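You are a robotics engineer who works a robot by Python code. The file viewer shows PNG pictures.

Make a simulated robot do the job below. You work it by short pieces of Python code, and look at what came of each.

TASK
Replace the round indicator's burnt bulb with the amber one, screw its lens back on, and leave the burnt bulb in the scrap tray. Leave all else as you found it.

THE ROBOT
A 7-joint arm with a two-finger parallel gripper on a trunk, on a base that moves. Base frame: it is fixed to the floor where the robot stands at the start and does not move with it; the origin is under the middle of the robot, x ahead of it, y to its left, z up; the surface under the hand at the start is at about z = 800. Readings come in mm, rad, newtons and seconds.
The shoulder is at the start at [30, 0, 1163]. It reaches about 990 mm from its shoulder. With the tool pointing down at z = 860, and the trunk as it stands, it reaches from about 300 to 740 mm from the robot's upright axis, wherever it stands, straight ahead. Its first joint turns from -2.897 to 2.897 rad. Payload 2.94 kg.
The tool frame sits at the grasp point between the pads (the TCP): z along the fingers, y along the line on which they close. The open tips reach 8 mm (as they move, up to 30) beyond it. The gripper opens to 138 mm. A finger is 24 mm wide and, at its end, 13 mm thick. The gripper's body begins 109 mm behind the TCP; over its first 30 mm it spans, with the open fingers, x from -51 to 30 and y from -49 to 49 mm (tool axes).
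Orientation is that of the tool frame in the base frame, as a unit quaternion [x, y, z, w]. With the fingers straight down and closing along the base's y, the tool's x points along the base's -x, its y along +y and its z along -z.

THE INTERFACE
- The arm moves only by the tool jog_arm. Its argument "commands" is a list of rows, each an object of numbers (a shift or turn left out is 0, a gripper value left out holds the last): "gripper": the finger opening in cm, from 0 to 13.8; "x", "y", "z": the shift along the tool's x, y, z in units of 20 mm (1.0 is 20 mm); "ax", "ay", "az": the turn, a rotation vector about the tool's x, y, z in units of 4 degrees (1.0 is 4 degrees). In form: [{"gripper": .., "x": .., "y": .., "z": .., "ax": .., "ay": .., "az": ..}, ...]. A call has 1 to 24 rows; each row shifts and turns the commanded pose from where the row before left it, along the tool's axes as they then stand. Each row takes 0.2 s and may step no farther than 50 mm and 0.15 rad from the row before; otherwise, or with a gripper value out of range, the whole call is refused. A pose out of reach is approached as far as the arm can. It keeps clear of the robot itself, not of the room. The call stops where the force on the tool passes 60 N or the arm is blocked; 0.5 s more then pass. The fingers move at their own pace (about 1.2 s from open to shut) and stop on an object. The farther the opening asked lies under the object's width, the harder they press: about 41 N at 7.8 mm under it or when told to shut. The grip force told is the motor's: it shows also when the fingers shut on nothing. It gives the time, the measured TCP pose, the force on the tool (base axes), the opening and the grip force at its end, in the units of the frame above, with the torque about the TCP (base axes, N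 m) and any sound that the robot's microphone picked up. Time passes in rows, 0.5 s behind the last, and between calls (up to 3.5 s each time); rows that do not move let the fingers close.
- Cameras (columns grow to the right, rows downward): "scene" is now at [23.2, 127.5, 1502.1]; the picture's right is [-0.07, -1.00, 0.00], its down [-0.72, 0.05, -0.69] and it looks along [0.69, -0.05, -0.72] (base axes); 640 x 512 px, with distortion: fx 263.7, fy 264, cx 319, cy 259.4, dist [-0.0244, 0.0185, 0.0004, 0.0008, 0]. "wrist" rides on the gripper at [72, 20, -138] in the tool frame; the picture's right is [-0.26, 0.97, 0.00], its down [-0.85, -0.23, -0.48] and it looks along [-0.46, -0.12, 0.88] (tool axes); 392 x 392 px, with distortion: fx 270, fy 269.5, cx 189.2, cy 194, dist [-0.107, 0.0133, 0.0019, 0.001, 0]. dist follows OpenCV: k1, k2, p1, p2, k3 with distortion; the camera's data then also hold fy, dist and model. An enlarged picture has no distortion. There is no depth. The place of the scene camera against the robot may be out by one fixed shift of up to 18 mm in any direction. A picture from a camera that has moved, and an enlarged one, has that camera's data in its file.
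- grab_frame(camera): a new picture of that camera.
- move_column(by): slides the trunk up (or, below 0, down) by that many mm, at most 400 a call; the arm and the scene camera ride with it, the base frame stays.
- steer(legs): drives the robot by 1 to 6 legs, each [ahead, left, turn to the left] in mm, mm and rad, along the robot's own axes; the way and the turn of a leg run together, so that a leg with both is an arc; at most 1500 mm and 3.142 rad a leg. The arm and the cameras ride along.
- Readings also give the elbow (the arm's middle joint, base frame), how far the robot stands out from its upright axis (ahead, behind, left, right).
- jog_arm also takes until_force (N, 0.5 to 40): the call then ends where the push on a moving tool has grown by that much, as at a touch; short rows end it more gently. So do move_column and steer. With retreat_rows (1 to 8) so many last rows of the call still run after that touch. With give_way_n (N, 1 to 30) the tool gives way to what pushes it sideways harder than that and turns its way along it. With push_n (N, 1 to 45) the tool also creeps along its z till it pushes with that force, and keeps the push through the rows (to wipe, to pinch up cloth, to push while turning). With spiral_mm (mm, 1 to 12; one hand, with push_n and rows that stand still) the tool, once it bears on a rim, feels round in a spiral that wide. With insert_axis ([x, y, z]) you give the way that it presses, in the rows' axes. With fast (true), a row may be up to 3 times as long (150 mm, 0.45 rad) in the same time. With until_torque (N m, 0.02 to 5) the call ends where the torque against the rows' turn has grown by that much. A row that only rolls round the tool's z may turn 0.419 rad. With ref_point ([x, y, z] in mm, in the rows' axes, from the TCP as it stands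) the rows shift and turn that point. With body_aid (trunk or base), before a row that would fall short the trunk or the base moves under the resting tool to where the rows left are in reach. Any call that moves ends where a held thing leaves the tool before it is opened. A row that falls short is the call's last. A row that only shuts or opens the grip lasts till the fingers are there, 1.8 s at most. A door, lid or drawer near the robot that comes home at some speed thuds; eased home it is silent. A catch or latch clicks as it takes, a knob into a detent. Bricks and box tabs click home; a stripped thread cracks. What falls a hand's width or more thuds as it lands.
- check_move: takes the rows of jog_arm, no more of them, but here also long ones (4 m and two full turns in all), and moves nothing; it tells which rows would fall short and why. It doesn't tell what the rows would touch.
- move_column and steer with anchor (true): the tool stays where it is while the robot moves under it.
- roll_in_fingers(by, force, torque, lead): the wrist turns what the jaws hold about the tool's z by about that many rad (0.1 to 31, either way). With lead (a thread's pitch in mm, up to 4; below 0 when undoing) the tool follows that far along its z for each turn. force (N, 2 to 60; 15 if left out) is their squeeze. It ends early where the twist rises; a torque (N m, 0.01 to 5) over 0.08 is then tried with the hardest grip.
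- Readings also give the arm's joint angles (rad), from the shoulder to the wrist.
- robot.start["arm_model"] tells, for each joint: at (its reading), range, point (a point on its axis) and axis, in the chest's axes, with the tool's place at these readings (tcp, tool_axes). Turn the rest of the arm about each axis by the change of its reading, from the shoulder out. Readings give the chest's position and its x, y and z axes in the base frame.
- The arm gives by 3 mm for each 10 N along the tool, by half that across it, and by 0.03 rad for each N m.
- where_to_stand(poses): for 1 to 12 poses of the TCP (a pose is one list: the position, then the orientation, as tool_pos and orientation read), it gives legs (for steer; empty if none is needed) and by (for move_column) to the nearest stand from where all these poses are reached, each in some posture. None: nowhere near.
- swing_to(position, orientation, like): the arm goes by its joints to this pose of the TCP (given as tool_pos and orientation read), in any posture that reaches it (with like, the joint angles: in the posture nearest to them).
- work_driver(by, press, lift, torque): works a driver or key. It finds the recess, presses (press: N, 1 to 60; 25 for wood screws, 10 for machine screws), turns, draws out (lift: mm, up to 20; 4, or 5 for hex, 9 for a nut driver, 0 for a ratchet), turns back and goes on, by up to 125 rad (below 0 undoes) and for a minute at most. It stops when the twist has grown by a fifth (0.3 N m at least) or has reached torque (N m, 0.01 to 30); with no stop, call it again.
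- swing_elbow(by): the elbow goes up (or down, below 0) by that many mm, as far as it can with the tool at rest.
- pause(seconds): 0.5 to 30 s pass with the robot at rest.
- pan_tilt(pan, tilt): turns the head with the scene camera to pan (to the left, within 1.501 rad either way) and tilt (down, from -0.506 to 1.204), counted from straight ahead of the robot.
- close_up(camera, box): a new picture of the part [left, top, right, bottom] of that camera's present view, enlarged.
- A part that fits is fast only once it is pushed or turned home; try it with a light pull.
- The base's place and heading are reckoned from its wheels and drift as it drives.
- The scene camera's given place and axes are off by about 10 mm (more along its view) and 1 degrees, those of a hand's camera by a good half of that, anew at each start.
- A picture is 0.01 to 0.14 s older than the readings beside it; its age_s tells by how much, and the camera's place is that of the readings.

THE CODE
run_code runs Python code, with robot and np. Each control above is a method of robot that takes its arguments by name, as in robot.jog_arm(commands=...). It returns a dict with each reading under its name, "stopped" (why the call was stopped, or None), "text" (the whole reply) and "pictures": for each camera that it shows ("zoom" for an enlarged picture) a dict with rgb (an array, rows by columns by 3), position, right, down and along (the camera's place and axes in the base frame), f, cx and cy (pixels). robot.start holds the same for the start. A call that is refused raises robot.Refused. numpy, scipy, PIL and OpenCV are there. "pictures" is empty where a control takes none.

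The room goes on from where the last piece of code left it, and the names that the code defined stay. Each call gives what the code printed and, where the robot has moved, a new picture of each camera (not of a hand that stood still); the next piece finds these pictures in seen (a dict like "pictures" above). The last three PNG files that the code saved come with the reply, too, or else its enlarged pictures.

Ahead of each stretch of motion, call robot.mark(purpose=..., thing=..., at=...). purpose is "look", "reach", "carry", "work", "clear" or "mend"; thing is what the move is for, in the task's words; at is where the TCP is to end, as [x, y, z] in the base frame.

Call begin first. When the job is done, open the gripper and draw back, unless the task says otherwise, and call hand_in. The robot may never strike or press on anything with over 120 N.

Request:
begin()

```text
The code runs in /workdir/runs/start0.
t: 0.0
tool_pos: [368.7, 224.3, 1059.2]
orientation: [-0.001, 1.0, 0.0, 0.0]
contact_force: [-0.6, 0.8, -0.6]
wrist_torque: [0.05, -0.01, -0.01]
finger_gap: 138.0
grasp_force: 0.1
joint angles: [-0.532, 0.197, 0.059, 2.002, -0.014, 0.942, 0.599]
elbow: [118.0, 53.3, 1508.0]
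trunk travel left (down, up): [-383.0, 70.0]
robot x, y, heading: [-0.2, -3.7, -0.0]
stands out: [421.0, 283.0, 318.0, 283.0]
chest position: [0.1, 0.5, 1163.7]
chest axes: [[1.0, 0.0, 0.0], [0.0, 1.0, 0.0], [0.0, 0.0, 1.0]]
head pan, tilt: [-0.073, 0.803]
at 0 s; pictures: scene, wrist
```

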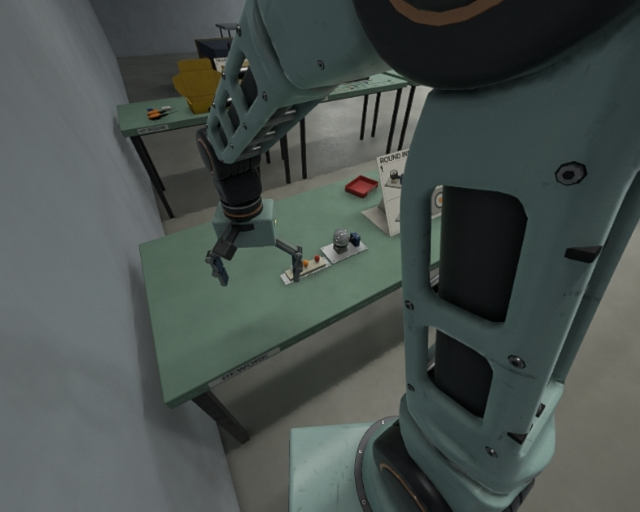

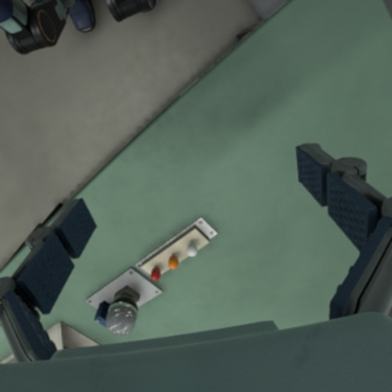

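```python
from PIL import Image
import cv2
print(robot.start.keys())
print(robot.start['arm_model'])
def sv(p,name):
    Image.fromarray(p['rgb']).save(name)
r=robot.close_up(camera='scene',box=[270,205,380,295]); sv(r['pictures']['zoom'],'a.png'); z1=r['pictures']['zoom']
print(r['text'])
print({k:v for k,v in z1.items() if k!='rgb'}, z1['rgb'].shape)
r=robot.close_up(camera='scene',box=[340,135,460,245]); sv(r['pictures']['zoom'],'b.png'); z2=r['pictures']['zoom']
r=robot.close_up(camera='wrist',box=[80,205,225,350]); sv(r['pictures']['zoom'],'c.png'); z3=r['pictures']['zoom']
```

```text
dict_keys(['stopped', 'text', 't', 'tool_pos', 'orientation', 'contact_force', 'wrist_torque', 'finger_gap', 'grasp_force', 'joint angles', 'elbow', 'trunk travel left (down, up)', 'robot x, y, heading', 'stands out', 'chest position', 'chest axes', 'head pan, tilt', 'pictures', 'arm_model'])
{'at': [-0.53198, 0.1967, 0.05934, 2.00224, -0.01379, 0.94283, 0.5983], 'range': [[-2.86234, 2.86234], [-1.46608, 2.05949], [-2.56563, 2.56563], [0.03491, 2.56563], [-2.86234, 2.86234], [-2.00713, 2.00713], [-3.00197, 3.00197]], 'point': [[30.0, 0.0, -140.0], [30.0, 0.0, 0.0], [48.2, 10.7, 105.9], [118.5, 54.4, 346.4], [210.2, 116.4, 308.3], [369.4, 224.9, 168.5], [369.3, 225.0, 98.5]], 'axis': [[0.0, 0.0, -1.0], [-0.5072, 0.8618, 0.0], [0.1684, 0.0991, 0.9807], [-0.5564, 0.8308, 0.0116], [0.6687, 0.456, -0.5873], [-0.5632, 0.8263, 0.0004], [-0.0001, 0.0004, -1.0]], 'slides': [False, False, False, False, False, False, False], 'tcp': [369.3, 225.1, -103.5], 'tool_axes': [[-1.0, 0.0, 0.0001], [0.0, 1.0, 0.0004], [-0.0001, 0.0004, -1.0]]}
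5.68 times; it has an f, cx and cy of its own
{'position': array([  23.2,  127.5, 1502.1]), 'right': array([-0.0725, -0.9974,  0.    ]), 'down': array([-0.7173,  0.0522, -0.6948]), 'along': array([ 0.693 , -0.0504, -0.7192]), 'f': 1498.8, 'cx': 286.0, 'cy': 309.3, 'age_s': 0.088} (512, 640, 3)
at 0 s; pictures: a.png, b.png, c.png
```

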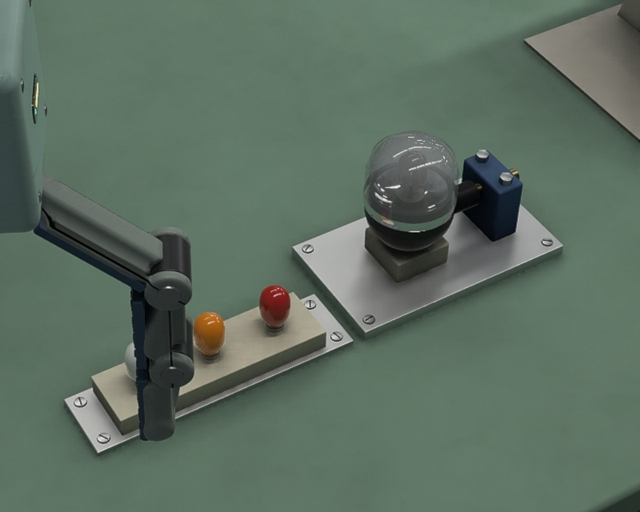

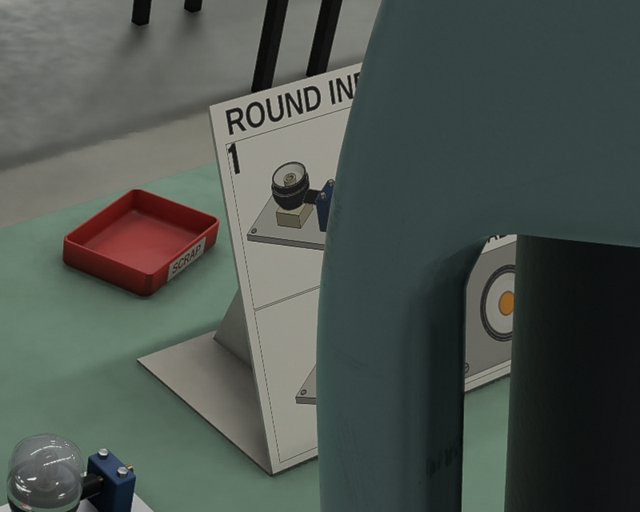

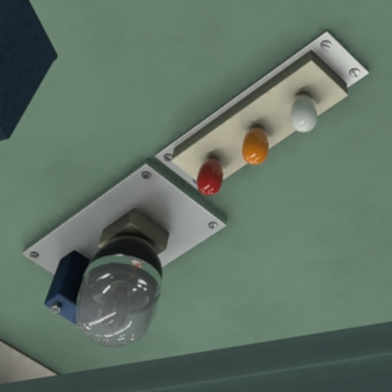

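```python
from scipy.spatial.transform import Rotation as R
def ray(p,u,v):
    if 'dist' in p and p.get('dist') is not None:
        K=np.array([[p['f'],0,p['cx']],[0,p.get('fy',p['f']),p['cy']],[0,0,1.]])
        x,y=cv2.undistortPoints(np.array([[[u,v]]],float),K,np.array(p['dist'],float))[0,0]
    else:
        x=(u-p['cx'])/p['f']; y=(v-p['cy'])/p['f']
    d=np.array(p['along'])+x*np.array(p['right'])+y*np.array(p['down'])
    return np.array(p['position'],float), d/np.linalg.norm(d)
def atz(p,u,v,z):
    o,d=ray(p,u,v); return o+d*(z-o[2])/d[2]
def tri(*obs):
    A=np.zeros((3,3));b=np.zeros(3)
    rs=[ray(*o) for o in obs]
    for o,d in rs:
        M=np.eye(3)-np.outer(d,d);A+=M;b+=M@o
    X=np.linalg.solve(A,b)
    return X,[round(float(np.linalg.norm(np.cross(X-o,d))),2) for o,d in rs]
def proj(p,X):
    d=np.array(X,float)-p['position']
    x=d@p['right']/(d@p['along']);y=d@p['down']/(d@p['along'])
    if p.get('dist') is not None:
        k1,k2,p1,p2,k3=p['dist'];r2=x*x+y*y;s=1+k1*r2+k2*r2*r2+k3*r2**3
        x,y=x*s+2*p1*x*y+p2*(r2+2*x*x),y*s+p1*(r2+2*y*y)+2*p2*x*y
    return np.array([p['cx']+p['f']*x,p['cy']+p.get('fy',p['f'])*y])
def zoom(cam,box,name=None):
    p=robot.close_up(camera=cam,box=[int(round(b)) for b in box])['pictures']['zoom']
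    if name: sv(p,name)
    return p
np.set_printoptions(precision=2,suppress=True)
print({k:v for k,v in robot.start['pictures']['wrist'].items() if k!='rgb'})
print({k:v for k,v in z3.items() if k!='rgb'})
print('red',tri((z1,275,303),(z3,210,178)))
print('amber',tri((z1,209,331),(z3,256,146)))
print('screw',tri((z1,369,319),(z3,146,175)))
print('screw',tri((z1,307,248),(z3,213,226)))
print('screw',tri((z1,547,242),(z3,33,254)))
print('screw',tri((z1,104,438),(z3,326,44)))
print('screw',tri((z1,80,402),(z3,355,73)))
print('dome',tri((z1,411,180),(z3,116,305)))
print('tray',atz(z2,141,245,805))
zoom('scene',[325,220,371,260],'a.png')
zoom('scene',[375,140,415,200],'b.png')
zoom('wrist',[90,280,155,345],'c.png')
```

```text
{'position': array([ 296.9,  244.1, 1198.2]), 'right': array([ 0.26,  0.97, -0.  ]), 'down': array([ 0.85, -0.23,  0.47]), 'along': array([ 0.46, -0.12, -0.88]), 'f': 270.0, 'cx': 189.2, 'cy': 194.0, 'fy': 269.5, 'dist': array([-0.11,  0.01,  0.  ,  0.  ,  0.  ]), 'model': 'radial', 'age_s': 0.098}
{'position': array([ 296.9,  244.1, 1198.2]), 'right': array([ 0.26,  0.97, -0.  ]), 'down': array([ 0.85, -0.23,  0.47]), 'along': array([ 0.46, -0.12, -0.88]), 'f': 687.8, 'cx': 295.9, 'cy': -28.3, 'age_s': 0.098}
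red (array([638.04,  90.07, 849.27]), [14.42, 14.42])
amber (array([611.69, 131.34, 856.23]), [14.31, 14.31])
screw (array([649.18,  31.26, 819.69]), [14.14, 14.14])
screw (array([721.27,  62.05, 813.94]), [14.19, 14.19])
screw (array([716.06, -95.86, 812.42]), [14.91, 14.91])
screw (array([537.17, 194.48, 860.13]), [12.0, 12.0])
screw (array([563.85, 207.29, 859.51]), [12.07, 12.07])
dome (array([714.05,  -3.08, 876.48]), [13.16, 13.16])
tray [1179.64 -170.64  805.  ]
at 0 s; pictures: a.png, b.png, c.png
```

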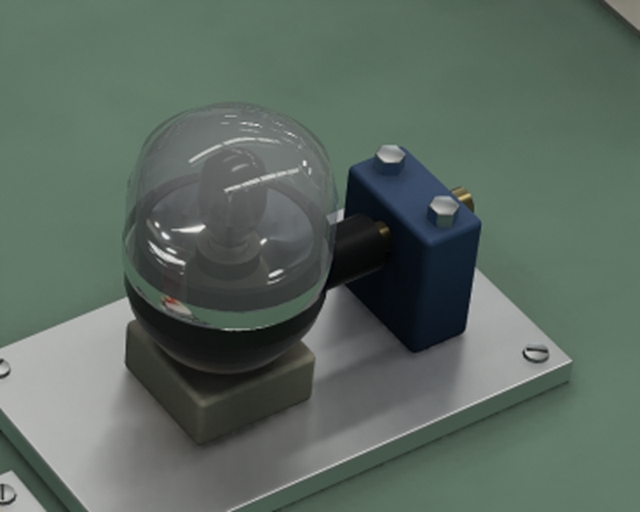

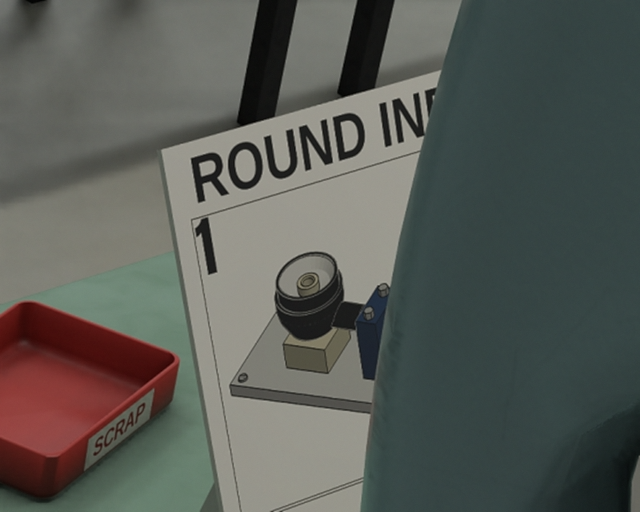

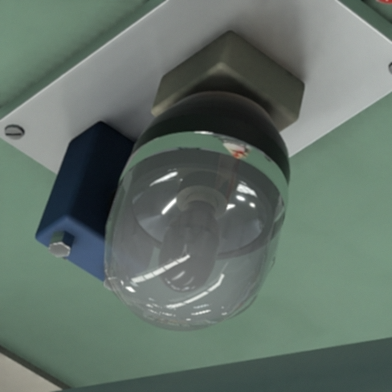

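```python
S0=robot.start['pictures']['scene'];W0=robot.start['pictures']['wrist']
for n,uv in dict(FL=(166,403),F1=(300,335),F2=(400,283),F3=(439,263),BL=(139,245),B2=(375,172)).items():
    print(n,atz(S0,*uv,800))
for n,uv in dict(cardbase_back=(138,359),card_front=(273,474),card_r=(512,372),tray_fl=(147,295),tray_bl=(65,262),tray_fr=(215,243)).items():
    print(n,atz(z2,*uv,800))
for n,uv in dict(s1=(369,319),s2=(307,248),s3=(547,242),h1=(104,438),h2=(80,402),h3=(336,337),h4=(310,304)).items():
    print(n,atz(z1,*uv,805))
for n,uv in dict(s1=(146,175),s2=(213,226),s3=(33,254),h1=(326,44),h2=(355,73),h3=(168,157)).items():
    print('w',n,atz(z3,*uv,805))
print('w edge',atz(W0,100,175,800),atz(W0,240,47,800))
im=cv2.resize(S0['rgb'],None,fx=2,fy=2,interpolation=cv2.INTER_CUBIC);Image.fromarray(im).save('a.png')
zoom('scene',[420,175,460,235],'b.png')
zoom('wrist',[0,0,200,200],'c.png')
```

```text
FL [241.53 486.41 800.  ]
F1 [399.64 155.51 800.  ]
F2 [ 568.15 -189.28  800.  ]
F3 [ 649.66 -359.11  800.  ]
BL [830.18 781.11 800.  ]
B2 [1339.85 -275.21  800.  ]
cardbase_back [ 981.3  -131.23  800.  ]
card_front [ 805.38 -217.92  800.  ]
card_r [ 934.56 -484.9   800.  ]
tray_fl [1090.82 -160.91  800.  ]
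tray_bl [1159.82  -85.32  800.  ]
tray_fr [1186.16 -254.14  800.  ]
s1 [682.39  26.07 805.  ]
s2 [751.12  60.38 805.  ]
s3 [ 745.21 -101.92  805.  ]
h1 [596.2 194.8 805. ]
h2 [625.57 209.74 805.  ]
h3 [668.2   48.74 805.  ]
h4 [698.55  62.77 805.  ]
w s1 [643.42  30.22 805.  ]
w s2 [710.09  62.47 805.  ]
w s3 [702.3  -92.92 805.  ]
w h1 [561.5  193.88 805.  ]
w h2 [590.77 207.67 805.  ]
w h3 [630.46  53.03 805.  ]
w edge [431.7   56.42 800.  ] [306.06 311.71 800.  ]
at 0 s; pictures: a.png, b.png, c.png
```

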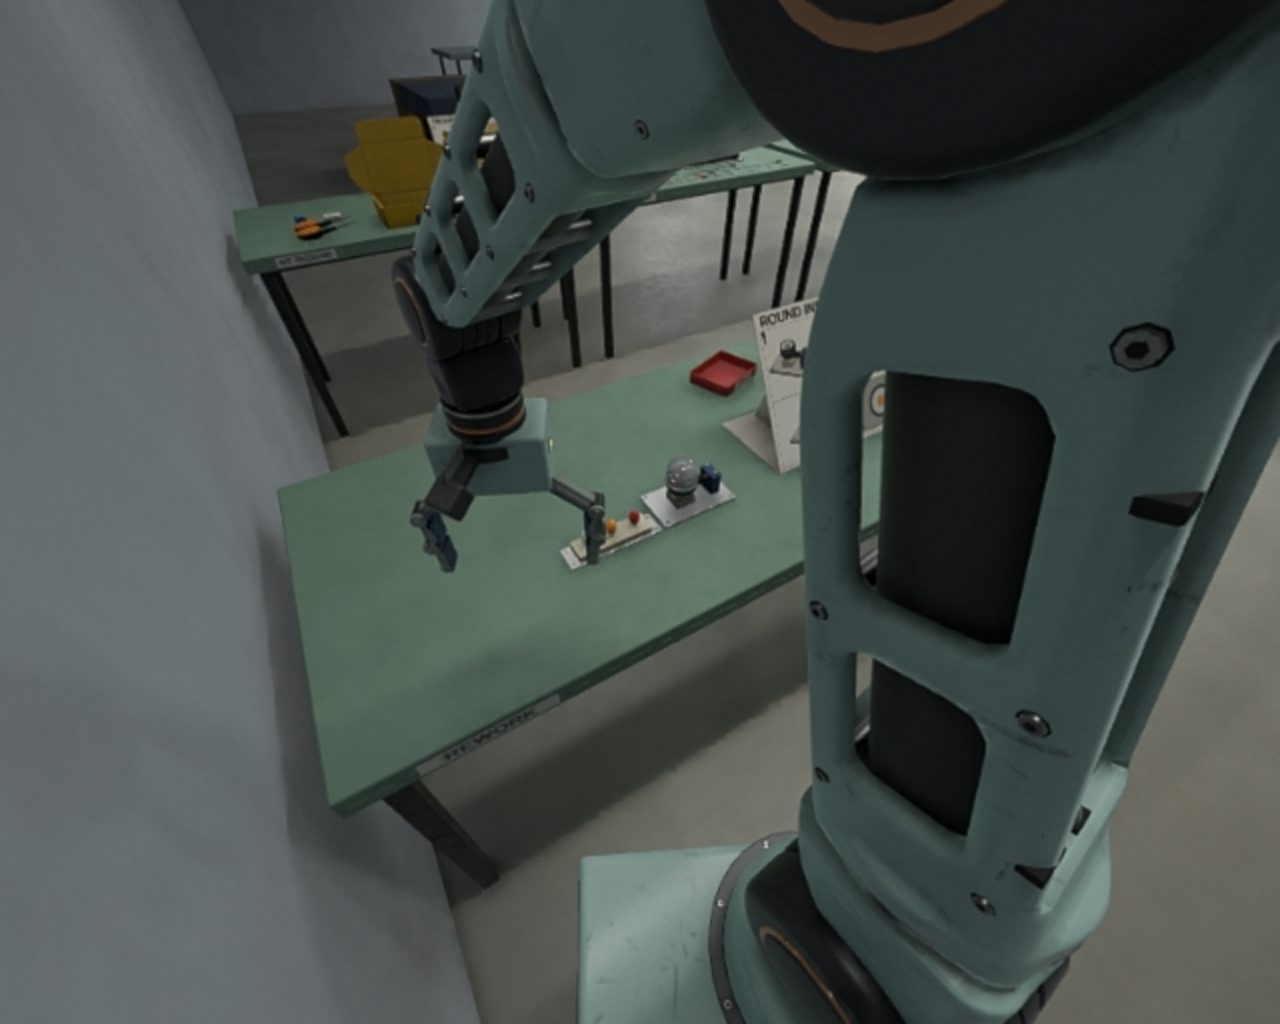

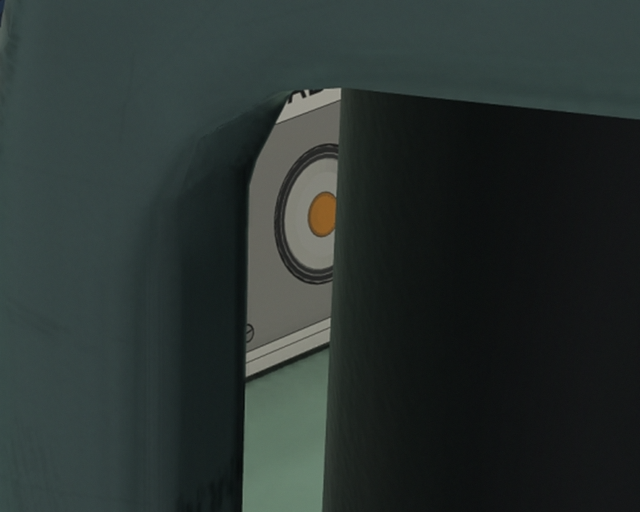

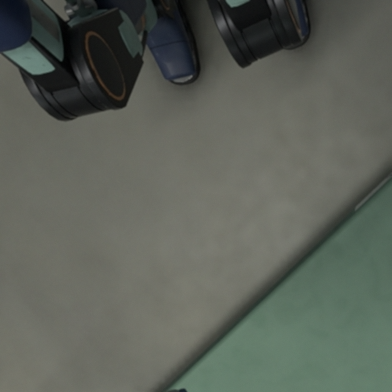

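```python
def Rdown(yaw=0.):
    return R.from_euler('z',yaw,degrees=True)*R.from_quat([0,1,0,0])
def Rtilt(az,tilt,yaw):
    # tool leans so that it points toward azimuth az by tilt degrees
    a=np.radians(az); ax=np.array([np.sin(a),-np.cos(a),0])
    return R.from_rotvec(ax*np.radians(tilt))*Rdown(yaw)
print(Rtilt(0,30,0).as_matrix())
lamp=[695,0,880];bulb=[600,130,840];tray=[1120,-150,825]
for tl in (0,20,35,50):
    r=robot.where_to_stand(poses=[lamp+list(Rdown(25).as_quat()),bulb+list(Rdown(25).as_quat()),tray+list(Rtilt(-10,tl,0).as_quat())])
    print(tl,r['text'])
# card top-left corner: lies in the vertical plane through base corners
a=atz(z2,138,359,800);b=atz(z2,273,474,800)
nrm=np.cross(a-b,[0,0,1]);nrm/=np.linalg.norm(nrm)
o,d=ray(z2,210,106);X=o+d*((a-o)@nrm)/(d@nrm);print('card top',X)
zoom('scene',[195,195,315,295],'a.png')
zoom('scene',[260,380,420,512],'b.png')
```

```text
[[-0.87  0.    0.5 ]
 [ 0.    1.    0.  ]
 [-0.5   0.   -0.87]]
0 legs: [[450.0, -300.0, 0.0], [0.0, 0.0, 0.524]]
by: 0.0
20 legs: [[450.0, -300.0, 0.0], [0.0, 0.0, 0.524]]
by: 0.0
35 legs: [[375.0, -225.0, 0.0], [0.0, 0.0, 0.262]]
by: -100.0
50 legs: [[300.0, -150.0, 0.0]]
by: -100.0
card top [ 942.54 -150.33 1069.33]
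at 0 s; pictures: scene, wrist, a.png, b.png
```

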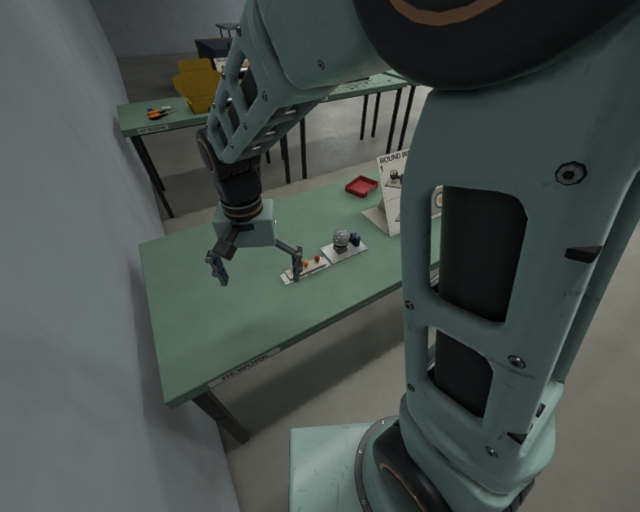

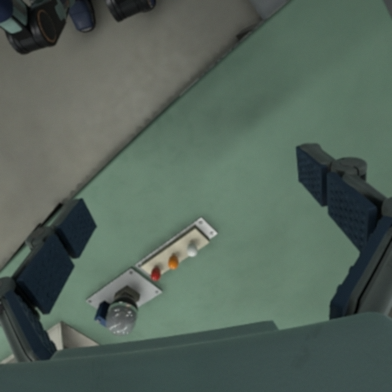

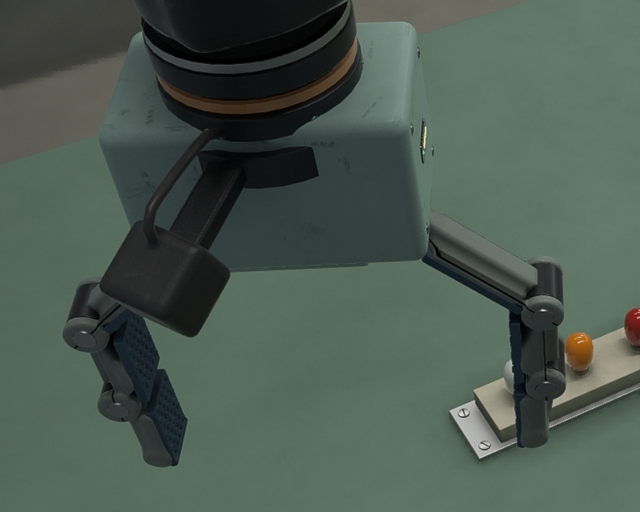

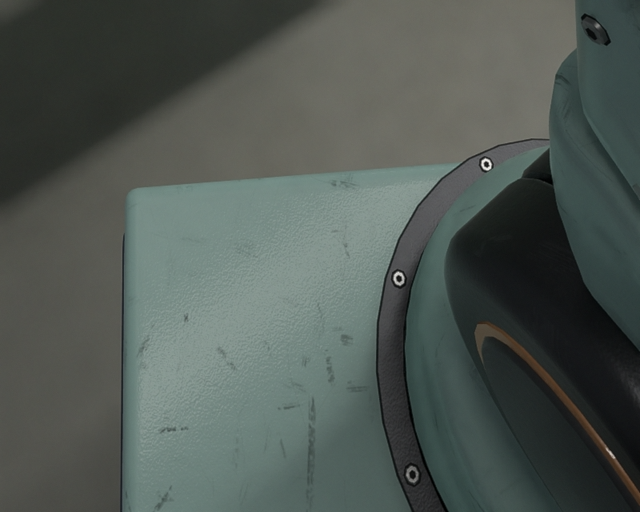

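```python
from scipy.optimize import least_squares
AM=robot.start['arm_model']
def fk(q):
    P=np.array(AM['point'],float);A=np.array(AM['axis'],float);A/=np.linalg.norm(A,axis=1)[:,None]
    Rm=np.eye(3);t=np.zeros(3);pts=[]
    for i in range(7):
        pts.append(Rm@P[i]+t)
        Ri=R.from_rotvec(A[i]*(q[i]-AM['at'][i])).as_matrix()
        t=t+Rm@(P[i]-Ri@P[i]);Rm=Rm@Ri
    return Rm@np.array(AM['tcp'])+t,Rm@np.array(AM['tool_axes']).T,np.array(pts)
zg=zoom('scene',[195,195,315,295])
T=np.array(robot.start['tool_pos'])
for s in (1,-1):
    for dx in (-12,12):
        print(s,dx,proj(zg,T+[dx,s*69,-8]),proj(W0,T+[dx,s*69,-8]))
zoom('wrist',[280,125,392,237],'a.png')
zoom('wrist',[0,180,120,300],'b.png')
zoom('wrist',[0,0,170,70],'c.png')
```

```text
1 -12 [182.45 533.02] [299.85 141.18]
1 12 [192.04 485.98] [302.97 177.94]
-1 -12 [522.19 512.99] [ 78.65 196.45]
-1 12 [521.76 467.11] [ 94.37 226.56]
at 0 s; pictures: a.png, b.png, c.png
```

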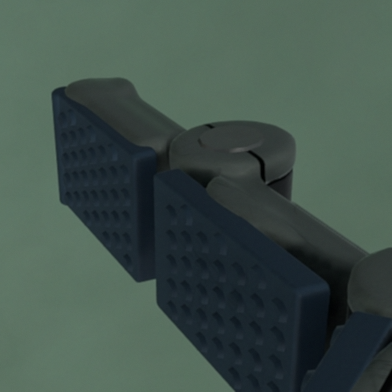

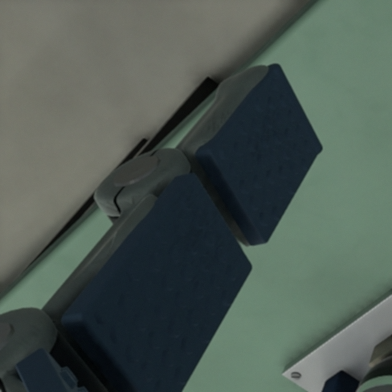

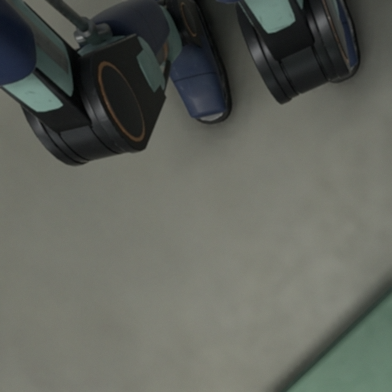

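```python
def cs(p):
    q=dict(p);q['position']=np.array(p['position'])+27*np.array(p['down']);return q
c2=cs(z2);c1=cs(z1);cS=cs(S0)
a=atz(c2,138,359,800);b=atz(c2,273,474,800)
nrm=np.cross(a-b,[0,0,1]);nrm/=np.linalg.norm(nrm)
o,d=ray(c2,210,106);cardtop=o+d*((a-o)@nrm)/(d@nrm);print('card',a,b,cardtop)
for zz in (820,825,830):
    print(zz,[atz(c2,*uv,zz) for uv in [(62,238),(135,188),(221,218),(148,275)]])
print('bottom',atz(c2,147,297,800),atz(c2,62,262,800))
E=[atz(cS,*uv,800) for uv in [(166,403),(300,335),(400,283),(439,263),(139,245),(375,172)]]
tv=E[3]-E[0];tv/=np.linalg.norm(tv);nv=np.array([-tv[1],tv[0],0]);print(tv,nv,np.degrees(np.arctan2(nv[1],nv[0])),[ (round(e@tv),round(e@nv)) for e in E])
print('red',tri((c1,275,303),(z3,210,178)))
print('amber',tri((c1,209,331),(z3,256,146)))
print('screw',tri((c1,369,319),(z3,146,175)))
print('screw',tri((c1,307,248),(z3,213,226)))
print('screw',tri((c1,547,242),(z3,33,254)))
print('screw',tri((c1,104,438),(z3,326,44)))
print('dome',tri((c1,411,180),(z3,116,305)))
for zz in (300,400,500):print('knee',atz(W0,25,54,zz),atz(W0,120,22,zz))
print('toe',atz(W0,86,31,30))
```

```text
card [ 936.33 -122.91  800.  ] [ 765.11 -207.28  800.  ] [ 898.61 -141.5  1062.13]
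820 [array([1123.79,  -75.6 ,  820.  ]), array([1221.66, -170.07,  820.  ]), array([1151.66, -249.41,  820.  ]), array([1047.82, -151.31,  820.  ])]
825 [array([1115.35,  -74.06,  825.  ]), array([1212.48, -167.82,  825.  ]), array([1143.01, -246.55,  825.  ]), array([1039.95, -149.19,  825.  ])]
830 [array([1106.91,  -72.51,  830.  ]), array([1203.31, -165.57,  830.  ]), array([1134.35, -243.7 ,  830.  ]), array([1032.09, -147.08,  830.  ])]
bottom [1039.37 -151.12  800.  ] [1110.31  -75.1   800.  ]
[ 0.43 -0.9   0.  ] [0.9  0.43 0.  ] 25.766246059399208 [(-337, 403), (20, 401), (394, 403), (577, 403), (-346, 1043), (796, 1043)]
red (array([631.63,  89.93, 836.43]), [0.93, 0.93])
amber (array([610.75, 130.48, 837.16]), [0.91, 0.91])
screw (array([643.27,  30.53, 806.17]), [0.66, 0.66])
screw (array([707.12,  64.01, 808.83]), [0.72, 0.72])
screw (array([704.71, -94.11, 804.66]), [1.43, 1.43])
screw (array([560.2 , 194.17, 806.7 ]), [0.15, 0.15])
dome (array([695.12,   1.46, 874.89]), [0.11, 0.11])
knee [ 145.33 -249.38  300.  ] [155.83  71.54 300.  ]
knee [ 162.21 -194.44  400.  ] [171.53  90.75 400.  ]
knee [ 179.08 -139.5   500.  ] [187.24 109.96 500.  ]
toe [ 102.97 -119.3    30.  ]
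at 0 s; pictures: none, as the robot has not moved
```

```python
def leg(cur,tgt):
    x,y,h=cur;X,Y,H=tgt;th=H-h
    d=R.from_euler('z',-h).apply([X-x,Y-y,0])[:2]
    V=np.eye(2) if abs(th)<1e-6 else np.array([[np.sin(th),-(1-np.cos(th))],[1-np.cos(th),np.sin(th)]])/th
    return [float(v) for v in np.linalg.solve(V,d)]+[float(th)]
st0=robot.start
robot.mark(purpose='reach',thing="round indicator's lens",at=[532,-12,1059])
r=robot.steer(legs=[leg(st0['robot x, y, heading'],(120,-140,np.radians(-14)))]);print(r['text']);st1=r
```

```text
t: 1.9
tool_pos: [532.6, -9.1, 1059.1]
orientation: [0.122, 0.993, 0.0, 0.0]
contact_force: [0.4, 0.0, -0.3]
wrist_torque: [0.01, 0.02, 0.02]
finger_gap: 138.0
grasp_force: 0.0
joint angles: [-0.532, 0.197, 0.059, 2.002, -0.014, 0.942, 0.599]
elbow: [248.6, -116.6, 1510.8]
trunk travel left (down, up): [-383.0, 70.0]
robot x, y, heading: [118.8, -139.2, -0.24]
stands out: [422.0, 283.0, 318.0, 283.0]
chest position: [120.2, -137.6, 1163.0]
chest axes: [[0.9706, -0.2409, -0.0001], [0.2409, 0.9706, 0.0002], [0.0001, -0.0002, 1.0]]
head pan, tilt: [-0.073, 0.803]
at 2 s; pictures: scene, wrist
```

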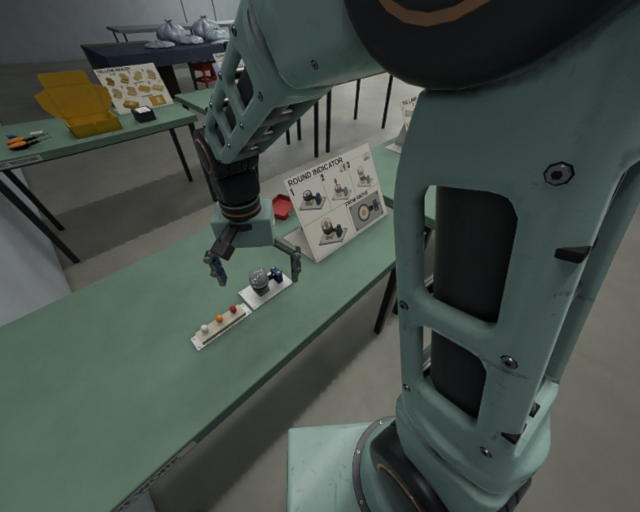

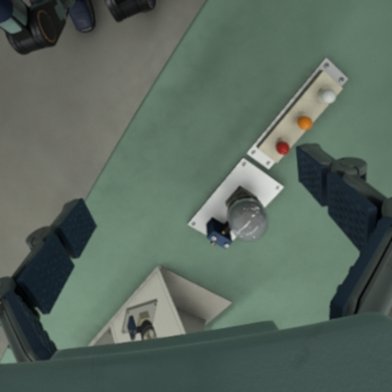

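```python
S1=seen['scene'];W1=seen['wrist']
zc=zoom('scene',[275,135,400,270],'a.png')
zoom('scene',[315,145,385,205],'b.png')
zoom('scene',[305,190,390,255],'c.png')
```

```text
at 2 s; pictures: a.png, b.png, c.png
```

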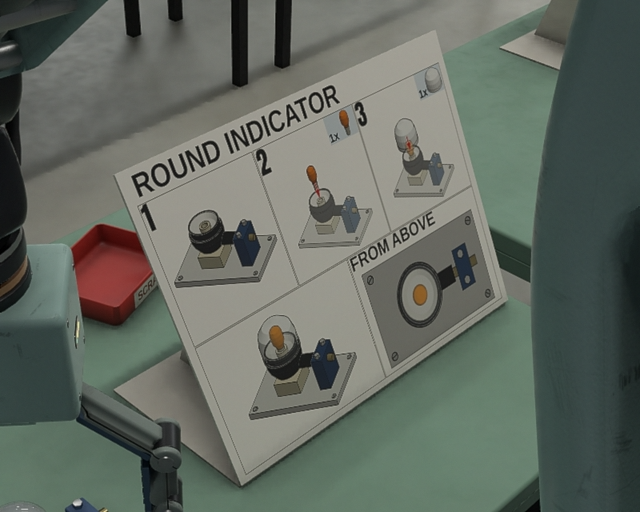

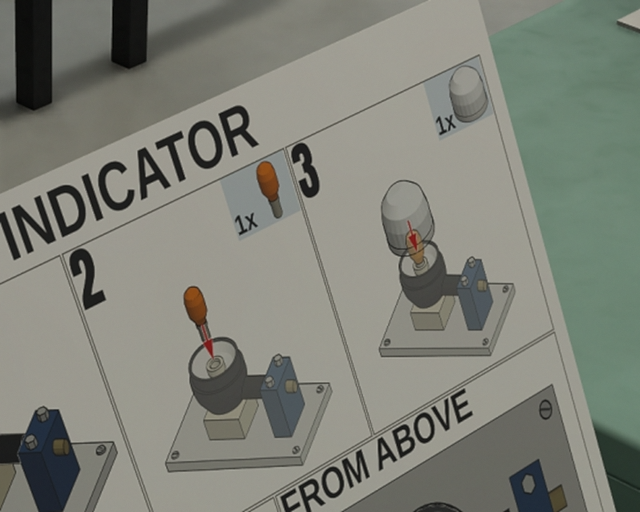

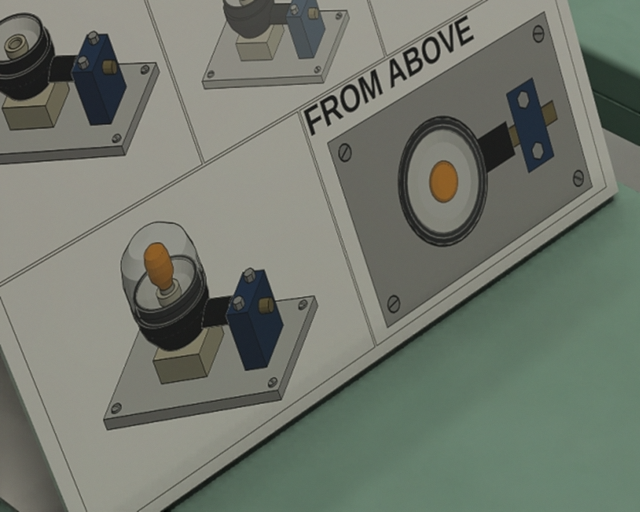

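```python
zs1b=zoom('scene',[188,298,254,352],'a.png')
zs1l=zoom('scene',[235,260,297,312],'b.png')
zw1l=zoom('wrist',[185,152,290,257],'c.png')
zw1b=zoom('wrist',[240,55,355,170])
```

```text
at 2 s; pictures: a.png, b.png, c.png
```

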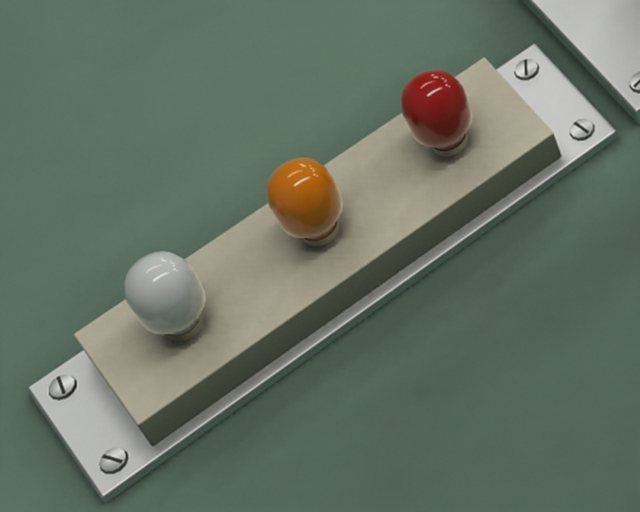

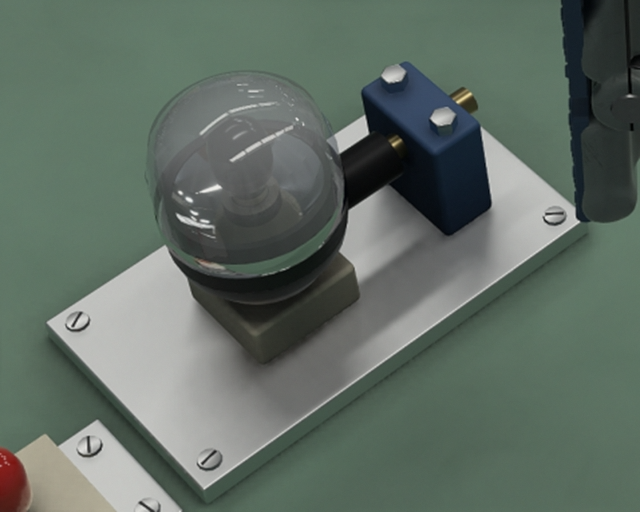

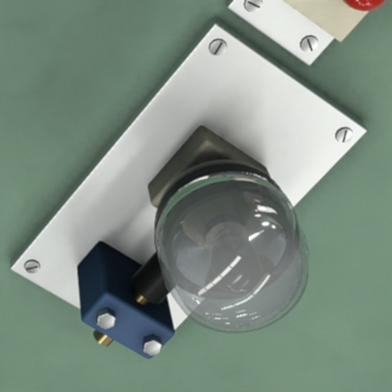

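```python
zoom('scene',[328,158,356,192],'a.png')
zoom('scene',[352,148,376,184],'b.png')
sv(zw1b,'c.png')
print('s1',tri((zw1l,217,47),(z3,146,175)))
print('s2',tri((zw1l,343,135),(z3,213,226)))
print('s3',tri((zw1l,32,266),(z3,33,254)))
print('card',atz(W1,159.5,266,801),atz(W1,233,303,801))
print('edge',[atz(W1,*uv,800)@nv for uv in [(200,10),(150,92),(90,190)]])
```

```text
s1 (array([650.83,  27.04, 798.18]), [1.34, 1.34])
s2 (array([718.13,  59.98, 798.75]), [1.23, 1.23])
s3 (array([712.91, -99.34, 796.71]), [1.97, 1.97])
card [ 768.23 -204.63  801.  ] [ 940.07 -123.12  801.  ]
edge [np.float64(415.02825148404503), np.float64(417.83752505610653), np.float64(416.2242477102738)]
at 2 s; pictures: a.png, b.png, c.png
```

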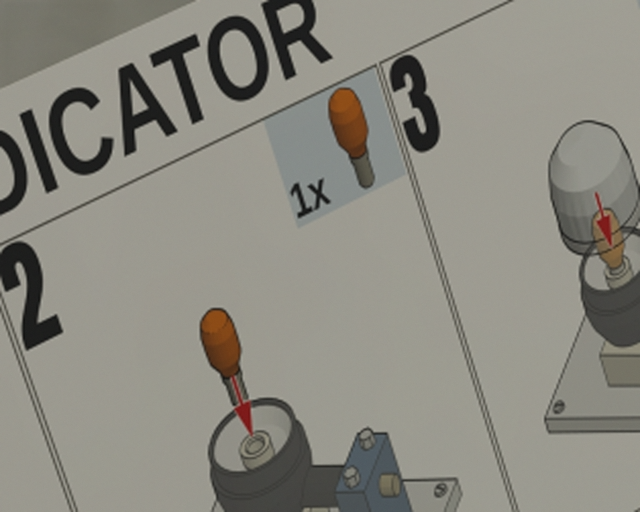

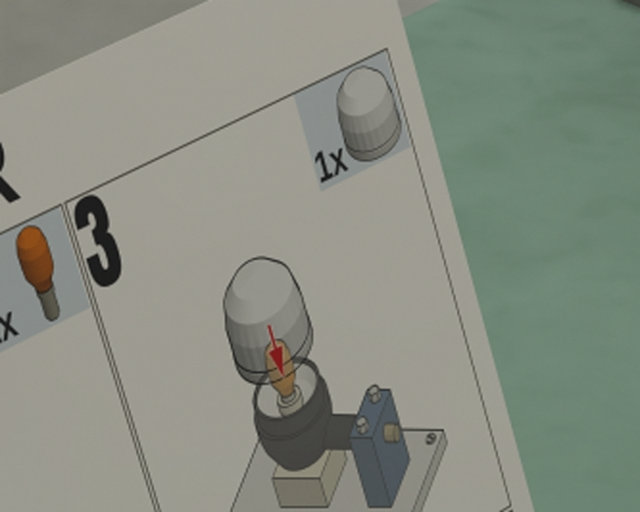

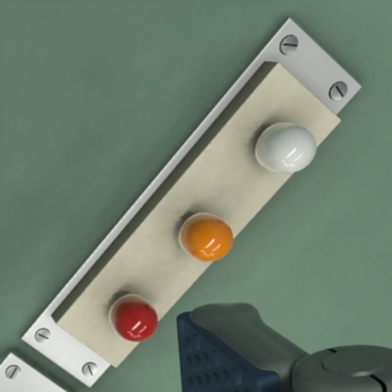

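```python
cb=np.array([768,-205,800.]);ct=np.array([902,-141,1062.]);ck=np.array([940,-123,800.])
card=np.array([cb+(ct-cb)*s+tv*u for s in np.linspace(0,1,20) for u in np.linspace(0,420,22)]+[ck+(ct-ck)*s+tv*u for s in np.linspace(0,1,20) for u in np.linspace(0,420,22)])
def segd(P,a,b):
    s=np.clip((P-a)@(b-a)/((b-a)@(b-a)),0,1);return np.linalg.norm(P-a-np.outer(s,b-a),axis=1).min()
drop=np.array([1105,-135,835.])
for n_ in (115,145,175):
  for t_ in (200,250,300,350,400):
    base=nv*n_+tv*t_;sh=base+nv*30+[0,0,1163];best=None
    for tl in range(20,65,2):
        for az in range(-70,20,3):
            Rm=Rtilt(az,tl,0).as_matrix();w=drop-272*Rm[:,2];D=np.linalg.norm(w-sh)
            if D>695:continue
            u=(w-sh)/D;up=np.array([0,0,1])-u*u[2];up/=np.linalg.norm(up)
            x=(361.6**2-351.7**2+D*D)/(2*D);el=sh+u*x+up*np.sqrt(361.6**2-x*x)
            c=min(segd(card,el,w),segd(card,w,drop))
            if c>105 and best is None:best=(tl,az,round(D),round(c))
    print(n_,t_,base,best)
```

```text
115 200 [ 190.51 -130.12    0.  ] None
115 250 [ 212.24 -175.15    0.  ] None
115 300 [ 233.98 -220.18    0.  ] None
115 350 [ 255.71 -265.21    0.  ] None
115 400 [ 277.45 -310.24    0.  ] None
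145 200 [ 217.52 -117.08    0.  ] None
145 250 [ 239.26 -162.11    0.  ] None
145 300 [ 260.99 -207.14    0.  ] (50, -37, 693, 111)
145 350 [ 282.73 -252.17    0.  ] (48, -37, 688, 106)
145 400 [ 304.46 -297.2     0.  ] (50, -40, 693, 109)
175 200 [ 244.54 -104.04    0.  ] (44, -34, 692, 106)
175 250 [ 266.28 -149.07    0.  ] (42, -40, 694, 111)
175 300 [ 288.01 -194.1     0.  ] (40, -43, 693, 106)
175 350 [ 309.75 -239.13    0.  ] (42, -46, 691, 108)
175 400 [ 331.48 -284.16    0.  ] (44, -49, 695, 107)
at 2 s; pictures: none, as the robot has not moved
```

```python
def rows_to(p0,R0,wps,step=40,ang=0.13,grip=None):
    """wps: list of (pos,Rot[,gripper cm]); straight segments, rows in the tool's axes"""
    rows=[];p=np.array(p0,float);Rc=R0
    for w in wps:
        p1=np.array(w[0],float);R1=w[1] if w[1] is not None else Rc
        rv=(Rc.inv()*R1).as_rotvec()
        n=int(max(1,np.ceil(np.linalg.norm(p1-p)/step-1e-6),np.ceil(np.linalg.norm(rv)/ang-1e-6)))
        pa,Ra=p.copy(),Rc
        for i in range(1,n+1):
            pn=pa+(p1-pa)*i/n;Rn=Ra*R.from_rotvec(rv*i/n)
            d=Rc.inv().apply(pn-p)/20;a=np.degrees((Rc.inv()*Rn).as_rotvec())/4
            row=dict(x=float(d[0]),y=float(d[1]),z=float(d[2]),ax=float(a[0]),ay=float(a[1]),az=float(a[2]))
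            if len(w)>2 and w[2] is not None: row['gripper']=float(w[2])
            rows.append(row);p,Rc=pn,Rn
    return rows
def pose(r): return np.array(r['tool_pos'],float),R.from_quat(r['orientation'])
p0,R0=pose(st1);h=np.degrees(-0.2433);c=np.array([120.2,-137.6,0]);f_=np.array([np.cos(-.2433),np.sin(-.2433),0])
for zz in (780,650):
  for rr in (280,240,200,170,140,100):
    tgt=c+f_*rr+[0,0,zz]
    rows=rows_to(p0,R0,[(c+f_*400+[0,0,zz+50],Rtilt(h+180,35,h)),(tgt,None)],step=200,ang=0.4)
    print(zz,rr,robot.check_move(commands=rows)['text'])
```

```text
780 280 every row is in reach
780 240 every row is in reach
780 200 every row is in reach
780 170 every row is in reach
780 140 every row is in reach
780 100 would fall short: row 4 (row 4: the arm would meet the robot's body; short by 15.0 mm and 0.0 rad; the last pose is in reach with the trunk moved by -350.0 mm; with body_aid the robot looks for a place from which the rows are in reach)
650 280 every row is in reach
650 240 every row is in reach
650 200 every row is in reach
650 170 every row is in reach
650 140 would fall short: row 5 (row 5: the arm would meet the robot's body; short by 31.0 mm and 0.0 rad; the last pose is in reach with the trunk moved by -150.0 mm; with body_aid the robot looks for a place from which the rows are in reach)
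650 100 would fall short: row 5 (row 5: the arm would meet the robot's body; short by 71.0 mm and 0.0 rad; no clear posture reaches the last pose from here; it does with the base -71.0 mm ahead and 71.0 to the left; with body_aid the robot looks for a place from which the rows are in reach)
at 2 s; pictures: scene, wrist
```

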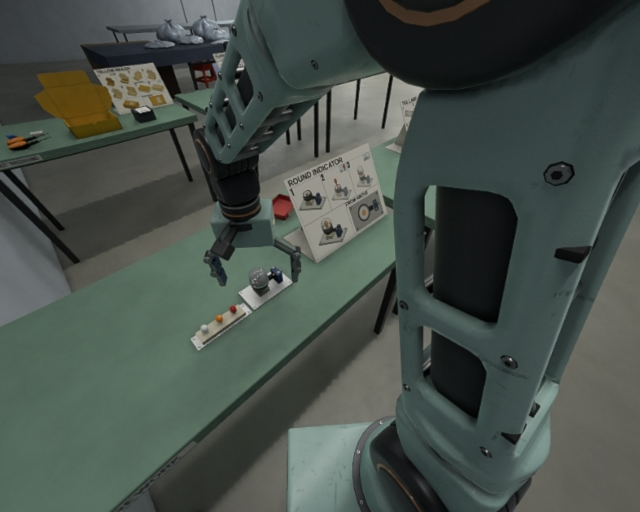

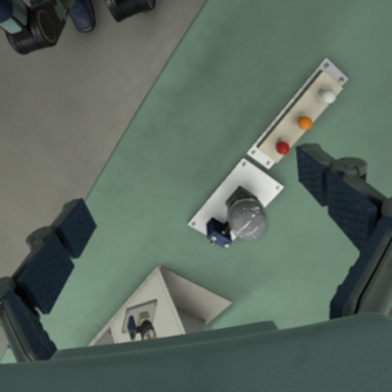

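```python
B=nv*182+tv*290;H=np.arctan2(nv[1],nv[0])
robot.mark(purpose='reach',thing="round indicator's lens",at=[float(v) for v in B+nv*369-tv*224+[0,0,1059]])
r=robot.steer(legs=[leg((120.2,-137.6,-0.2433),(B[0],B[1],H))]);print(B,r['text']);st2=r
```

```text
[ 289.97 -182.05    0.  ] t: 4.1
tool_pos: [524.1, 183.1, 1059.3]
orientation: [-0.224, 0.975, 0.0, 0.0]
contact_force: [-0.1, -0.3, 0.3]
wrist_torque: [0.02, -0.01, 0.03]
finger_gap: 138.0
grasp_force: 0.0
joint angles: [-0.532, 0.197, 0.059, 2.002, -0.016, 0.944, 0.6]
elbow: [375.5, -79.1, 1510.1]
trunk travel left (down, up): [-383.0, 70.0]
robot x, y, heading: [288.4, -185.6, 0.449]
stands out: [421.0, 283.0, 318.0, 283.0]
chest position: [288.7, -182.1, 1162.9]
chest axes: [[0.8994, 0.4372, 0.0001], [-0.4372, 0.8994, 0.0001], [-0.0001, -0.0001, 1.0]]
head pan, tilt: [-0.073, 0.803]
at 4 s; pictures: scene, wrist
```

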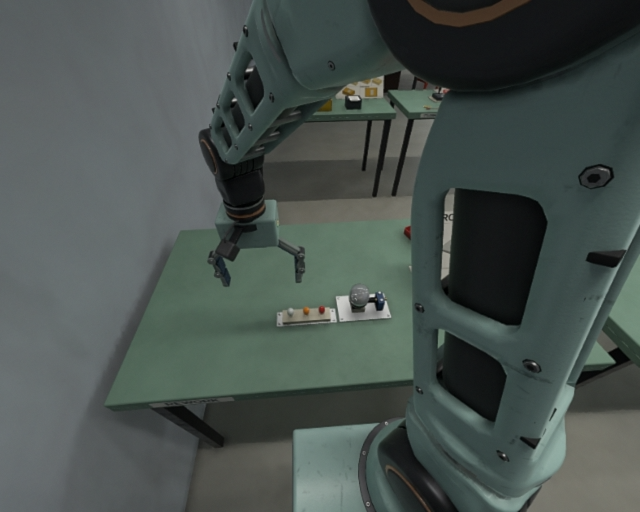

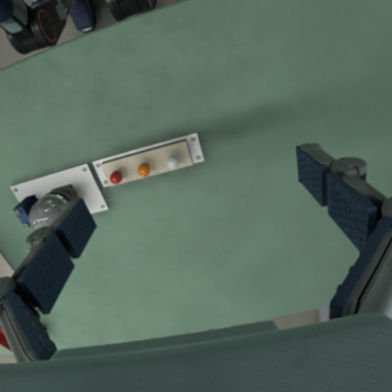

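```python
S2=seen['scene'];W2=seen['wrist']
zs2l=zoom('scene',[332,277,394,326],'a.png')
zs2b=zoom('scene',[274,292,340,342],'b.png')
zw2l=zoom('wrist',[5,150,115,260],'c.png')
zw2b=zoom('wrist',[88,100,210,222])
```

```text
at 4 s; pictures: a.png, b.png, c.png
```

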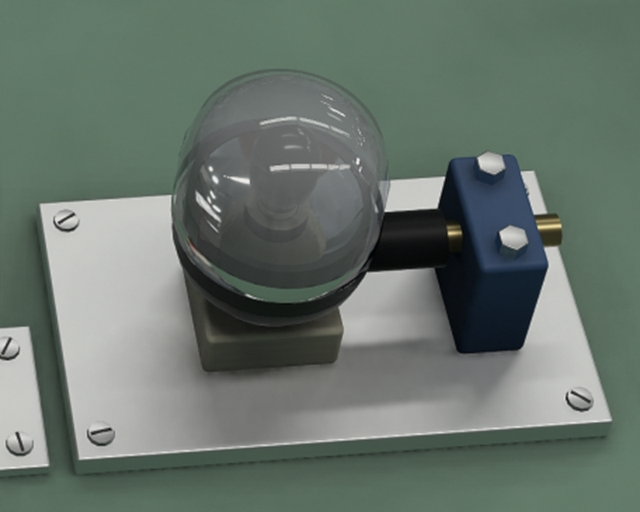

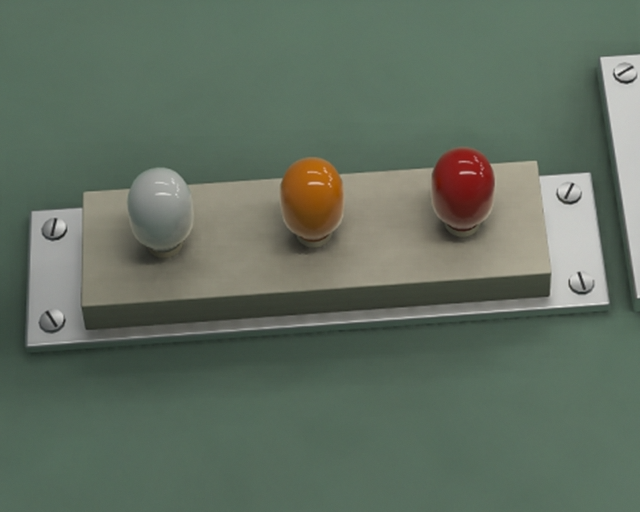

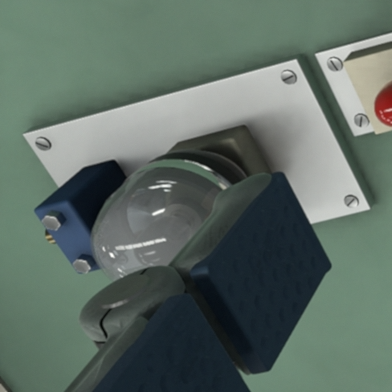

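```python
OBS={ 'S0':[(z1,dict(s1=(369,319),s2=(307,248),s3=(547,242),b1=(506.5,177),b2=(482,154),h1=(104,438),h2=(80,402),h3=(336,337),h4=(310,304)))],
'W0':[(z3,dict(s1=(146,175),s2=(213,226),s3=(33,254),h1=(326,44),h2=(355,73),h3=(168,157),b1=(56,309)))],
'S1':[(zs1l,dict(s1=(209,459),s2=(77,321),s3=(554.5,215.5),b1=(443,118),b2=(394,74.5),h4=(90,446))),(zs1b,dict(h1=(113.5,460),h2=(62.5,386),h3=(582,129.5),h4=(526,69)))],
'W1':[(zw1l,dict(s1=(217,47),s2=(343,135),s3=(32,266),b1=(106,320),b2=(152,348),h4=(309,43))),(zw1b,dict(h1=(289,44),h2=(338,90),h3=(43,335),h4=(89,369)))],
'S2':[(zs2l,dict(s1=(101,433.5),s2=(66,220),s3=(580,398.5),b1=(514,238),b2=(490.5,163),h3=(20,443),h4=(7,348))),(zs2b,dict(h1=(52,320),h2=(54,228),h3=(581,282),h4=(569,192.5)))],
'W2':[(zw2l,dict(s1=(289,77),s2=(351,201),s3=(43,144),b1=(51,222),b2=(82,266),h3=(335,64),h4=(361,121)))]}
def adj(p,x):
    q=dict(p);Rr=R.from_rotvec(x[3:6]/1000)
    q['position']=np.array(p['position'])+x[:3]
    for k in('right','down','along'):q[k]=Rr.apply(np.array(p[k]))
    return q
names=['s1','s2','s3','b1','b2','h1','h2','h3','h4'];views=list(OBS)
X0=np.array([[645,30,808],[710,62,808],[704,-94,808],[715,-65,860],[735,-55,860],[561,194,805],[590,208,805],[630,53,805],[660,67,805]],float)
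def res(x):
    X=x[:27].reshape(9,3);out=[]
    for i,v in enumerate(views):
        e=x[27+6*i:33+6*i]
        for p,d in OBS[v]:
            q=adj(p,e)
            for n,uv in d.items():out+=list((proj(q,X[names.index(n)])-uv)/0.6)
        out+=list(e[:3]/(15 if v[0]=='S' else 5))+list(e[3:]/(15 if v[0]=='S' else 8))
    out+=[(X[0,2]-X[1,2])*10,(X[0,2]-X[2,2])*10,(X[3,2]-X[4,2])*10]+[(X[5,2]-X[k,2])*10 for k in(6,7,8)]
    return np.array(out)
sol=least_squares(res,np.r_[X0.ravel(),np.zeros(36)]);print(np.sqrt(np.mean(sol.fun**2)))
XA=dict(zip(names,sol.x[:27].reshape(9,3)));EA={v:sol.x[27+6*i:33+6*i] for i,v in enumerate(views)}
for n in names:print(n,XA[n])
for v in views:print(v,EA[v])
A=lambda p,v:adj(p,EA[v])
print('plate corner top',tri((A(zs2l,'S2'),76,459),(A(zs1l,'S1'),207,486),(A(zw1l,'W1'),215,25),(A(zw2l,'W2'),297,58)))
print('plate corner bottom',tri((A(zs2l,'S2'),76,474),(A(zs1l,'S1'),210,501)))
print('pedestal top corner',tri((A(zs2l,'S2'),203,337),(A(zs1l,'S1'),258,333)))
print('amber',tri((A(zs2b,'S2'),312,198),(A(zs1b,'S1'),305,198),(A(zw1b,'W1'),206,236),(A(z3,'W0'),256,146)))
print('dome',tri((A(zs2l,'S2'),283,175),(A(zs1l,'S1'),245,168),(A(zw1l,'W1'),235,258),(A(z3,'W0'),116,305)))
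print('holder top',tri((A(zs2b,'S2'),81,306),(A(zs1b,'S1'),139,425),(A(zw1b,'W1'),280,62)))
```

```text
0.5334790815462864
s1 [652.27  26.01 800.48]
s2 [719.35  59.17 800.48]
s3 [714.68 -99.93 800.46]
b1 [726.62 -69.28 848.67]
b2 [750.38 -57.59 848.68]
h1 [571.23 192.11 796.29]
h2 [600.24 206.45 796.29]
h3 [642.91  47.31 796.28]
h4 [671.93  61.52 796.29]
S0 [-11.77   4.58 -13.45  -7.49   7.72  -2.5 ]
W0 [ 1.07  1.41  0.78 -5.95 -2.41  2.19]
S1 [-16.03   1.81 -15.23  -4.1    3.27   1.82]
W1 [ 1.11  0.05  1.28 -6.23  0.9   2.52]
S2 [-15.66  -3.21 -17.3   -5.32  -0.81  -4.73]
W2 [ 2.65 -1.81  3.04 -8.31  1.39 -0.29]
plate corner top (array([642.34,  29.27, 799.83]), [0.91, 1.31, 0.43, 0.9])
plate corner bottom (array([635.96,  28.12, 802.13]), [0.21, 0.21])
pedestal top corner (array([672.08,   3.73, 832.67]), [1.31, 1.31])
amber (array([621.61, 127.08, 828.08]), [0.08, 0.26, 0.26, 0.09])
dome (array([707.74,  -4.32, 869.53]), [0.23, 1.08, 0.82, 0.4])
holder top (array([573.07, 181.77, 808.33]), [0.15, 0.41, 0.4])
at 4 s; pictures: none, as the robot has not moved
```

```python
def up(p,s,box=None):
    im=p['rgb']
    q=dict(p)
    if box is not None:
        im=im[box[1]:box[3],box[0]:box[2]];q['cx']=p['cx']-box[0];q['cy']=p['cy']-box[1]
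    q['rgb']=cv2.resize(np.ascontiguousarray(im),None,fx=s,fy=s,interpolation=cv2.INTER_CUBIC)
    q['f']=p['f']*s;q['cx']=(q['cx']+.5)*s-.5;q['cy']=(q['cy']+.5)*s-.5
    if 'fy' in q:q['fy']=p['fy']*s
    return q
def circ(im,p,c,r,z,col=(255,0,0),n=72):
    for a in np.linspace(0,2*np.pi,n,endpoint=False):
        u=proj(p,[c[0]+r*np.cos(a),c[1]+r*np.sin(a),z]);cv2.circle(im,(int(round(u[0]*16)),int(round(u[1]*16))),12,col,-1,cv2.LINE_AA,4)
ex=XA['s3']-XA['s1'];ex/=np.linalg.norm(ex)
mid=(XA['s1']+XA['s2'])/2
LC=mid+ex*((np.array([707.7,-4.3,800])-mid)@ex);print(LC)
ims=[]
for p,v,box,s in((zs2l,'S2',(140,40,440,340),2),(zs1l,'S1',(100,40,400,340),2),(z1,'S0',(335,115,485,265),4),(z3,'W0',(50,220,200,370),4)):
    q=up(A(p,v),s,box);im=q['rgb'].copy()
    for z,rr,col in((845,27,(255,0,0)),(852,27,(0,255,0)),(875,27,(0,0,255)),(890,20,(255,255,0))):circ(im,q,LC,rr,z,col)
    ims.append(im)
Image.fromarray(np.vstack([np.hstack(ims[:2]),np.hstack(ims[2:])])).save('a.png')
```

```text
[708.78  -3.76 800.47]
at 4 s; pictures: a.png
```

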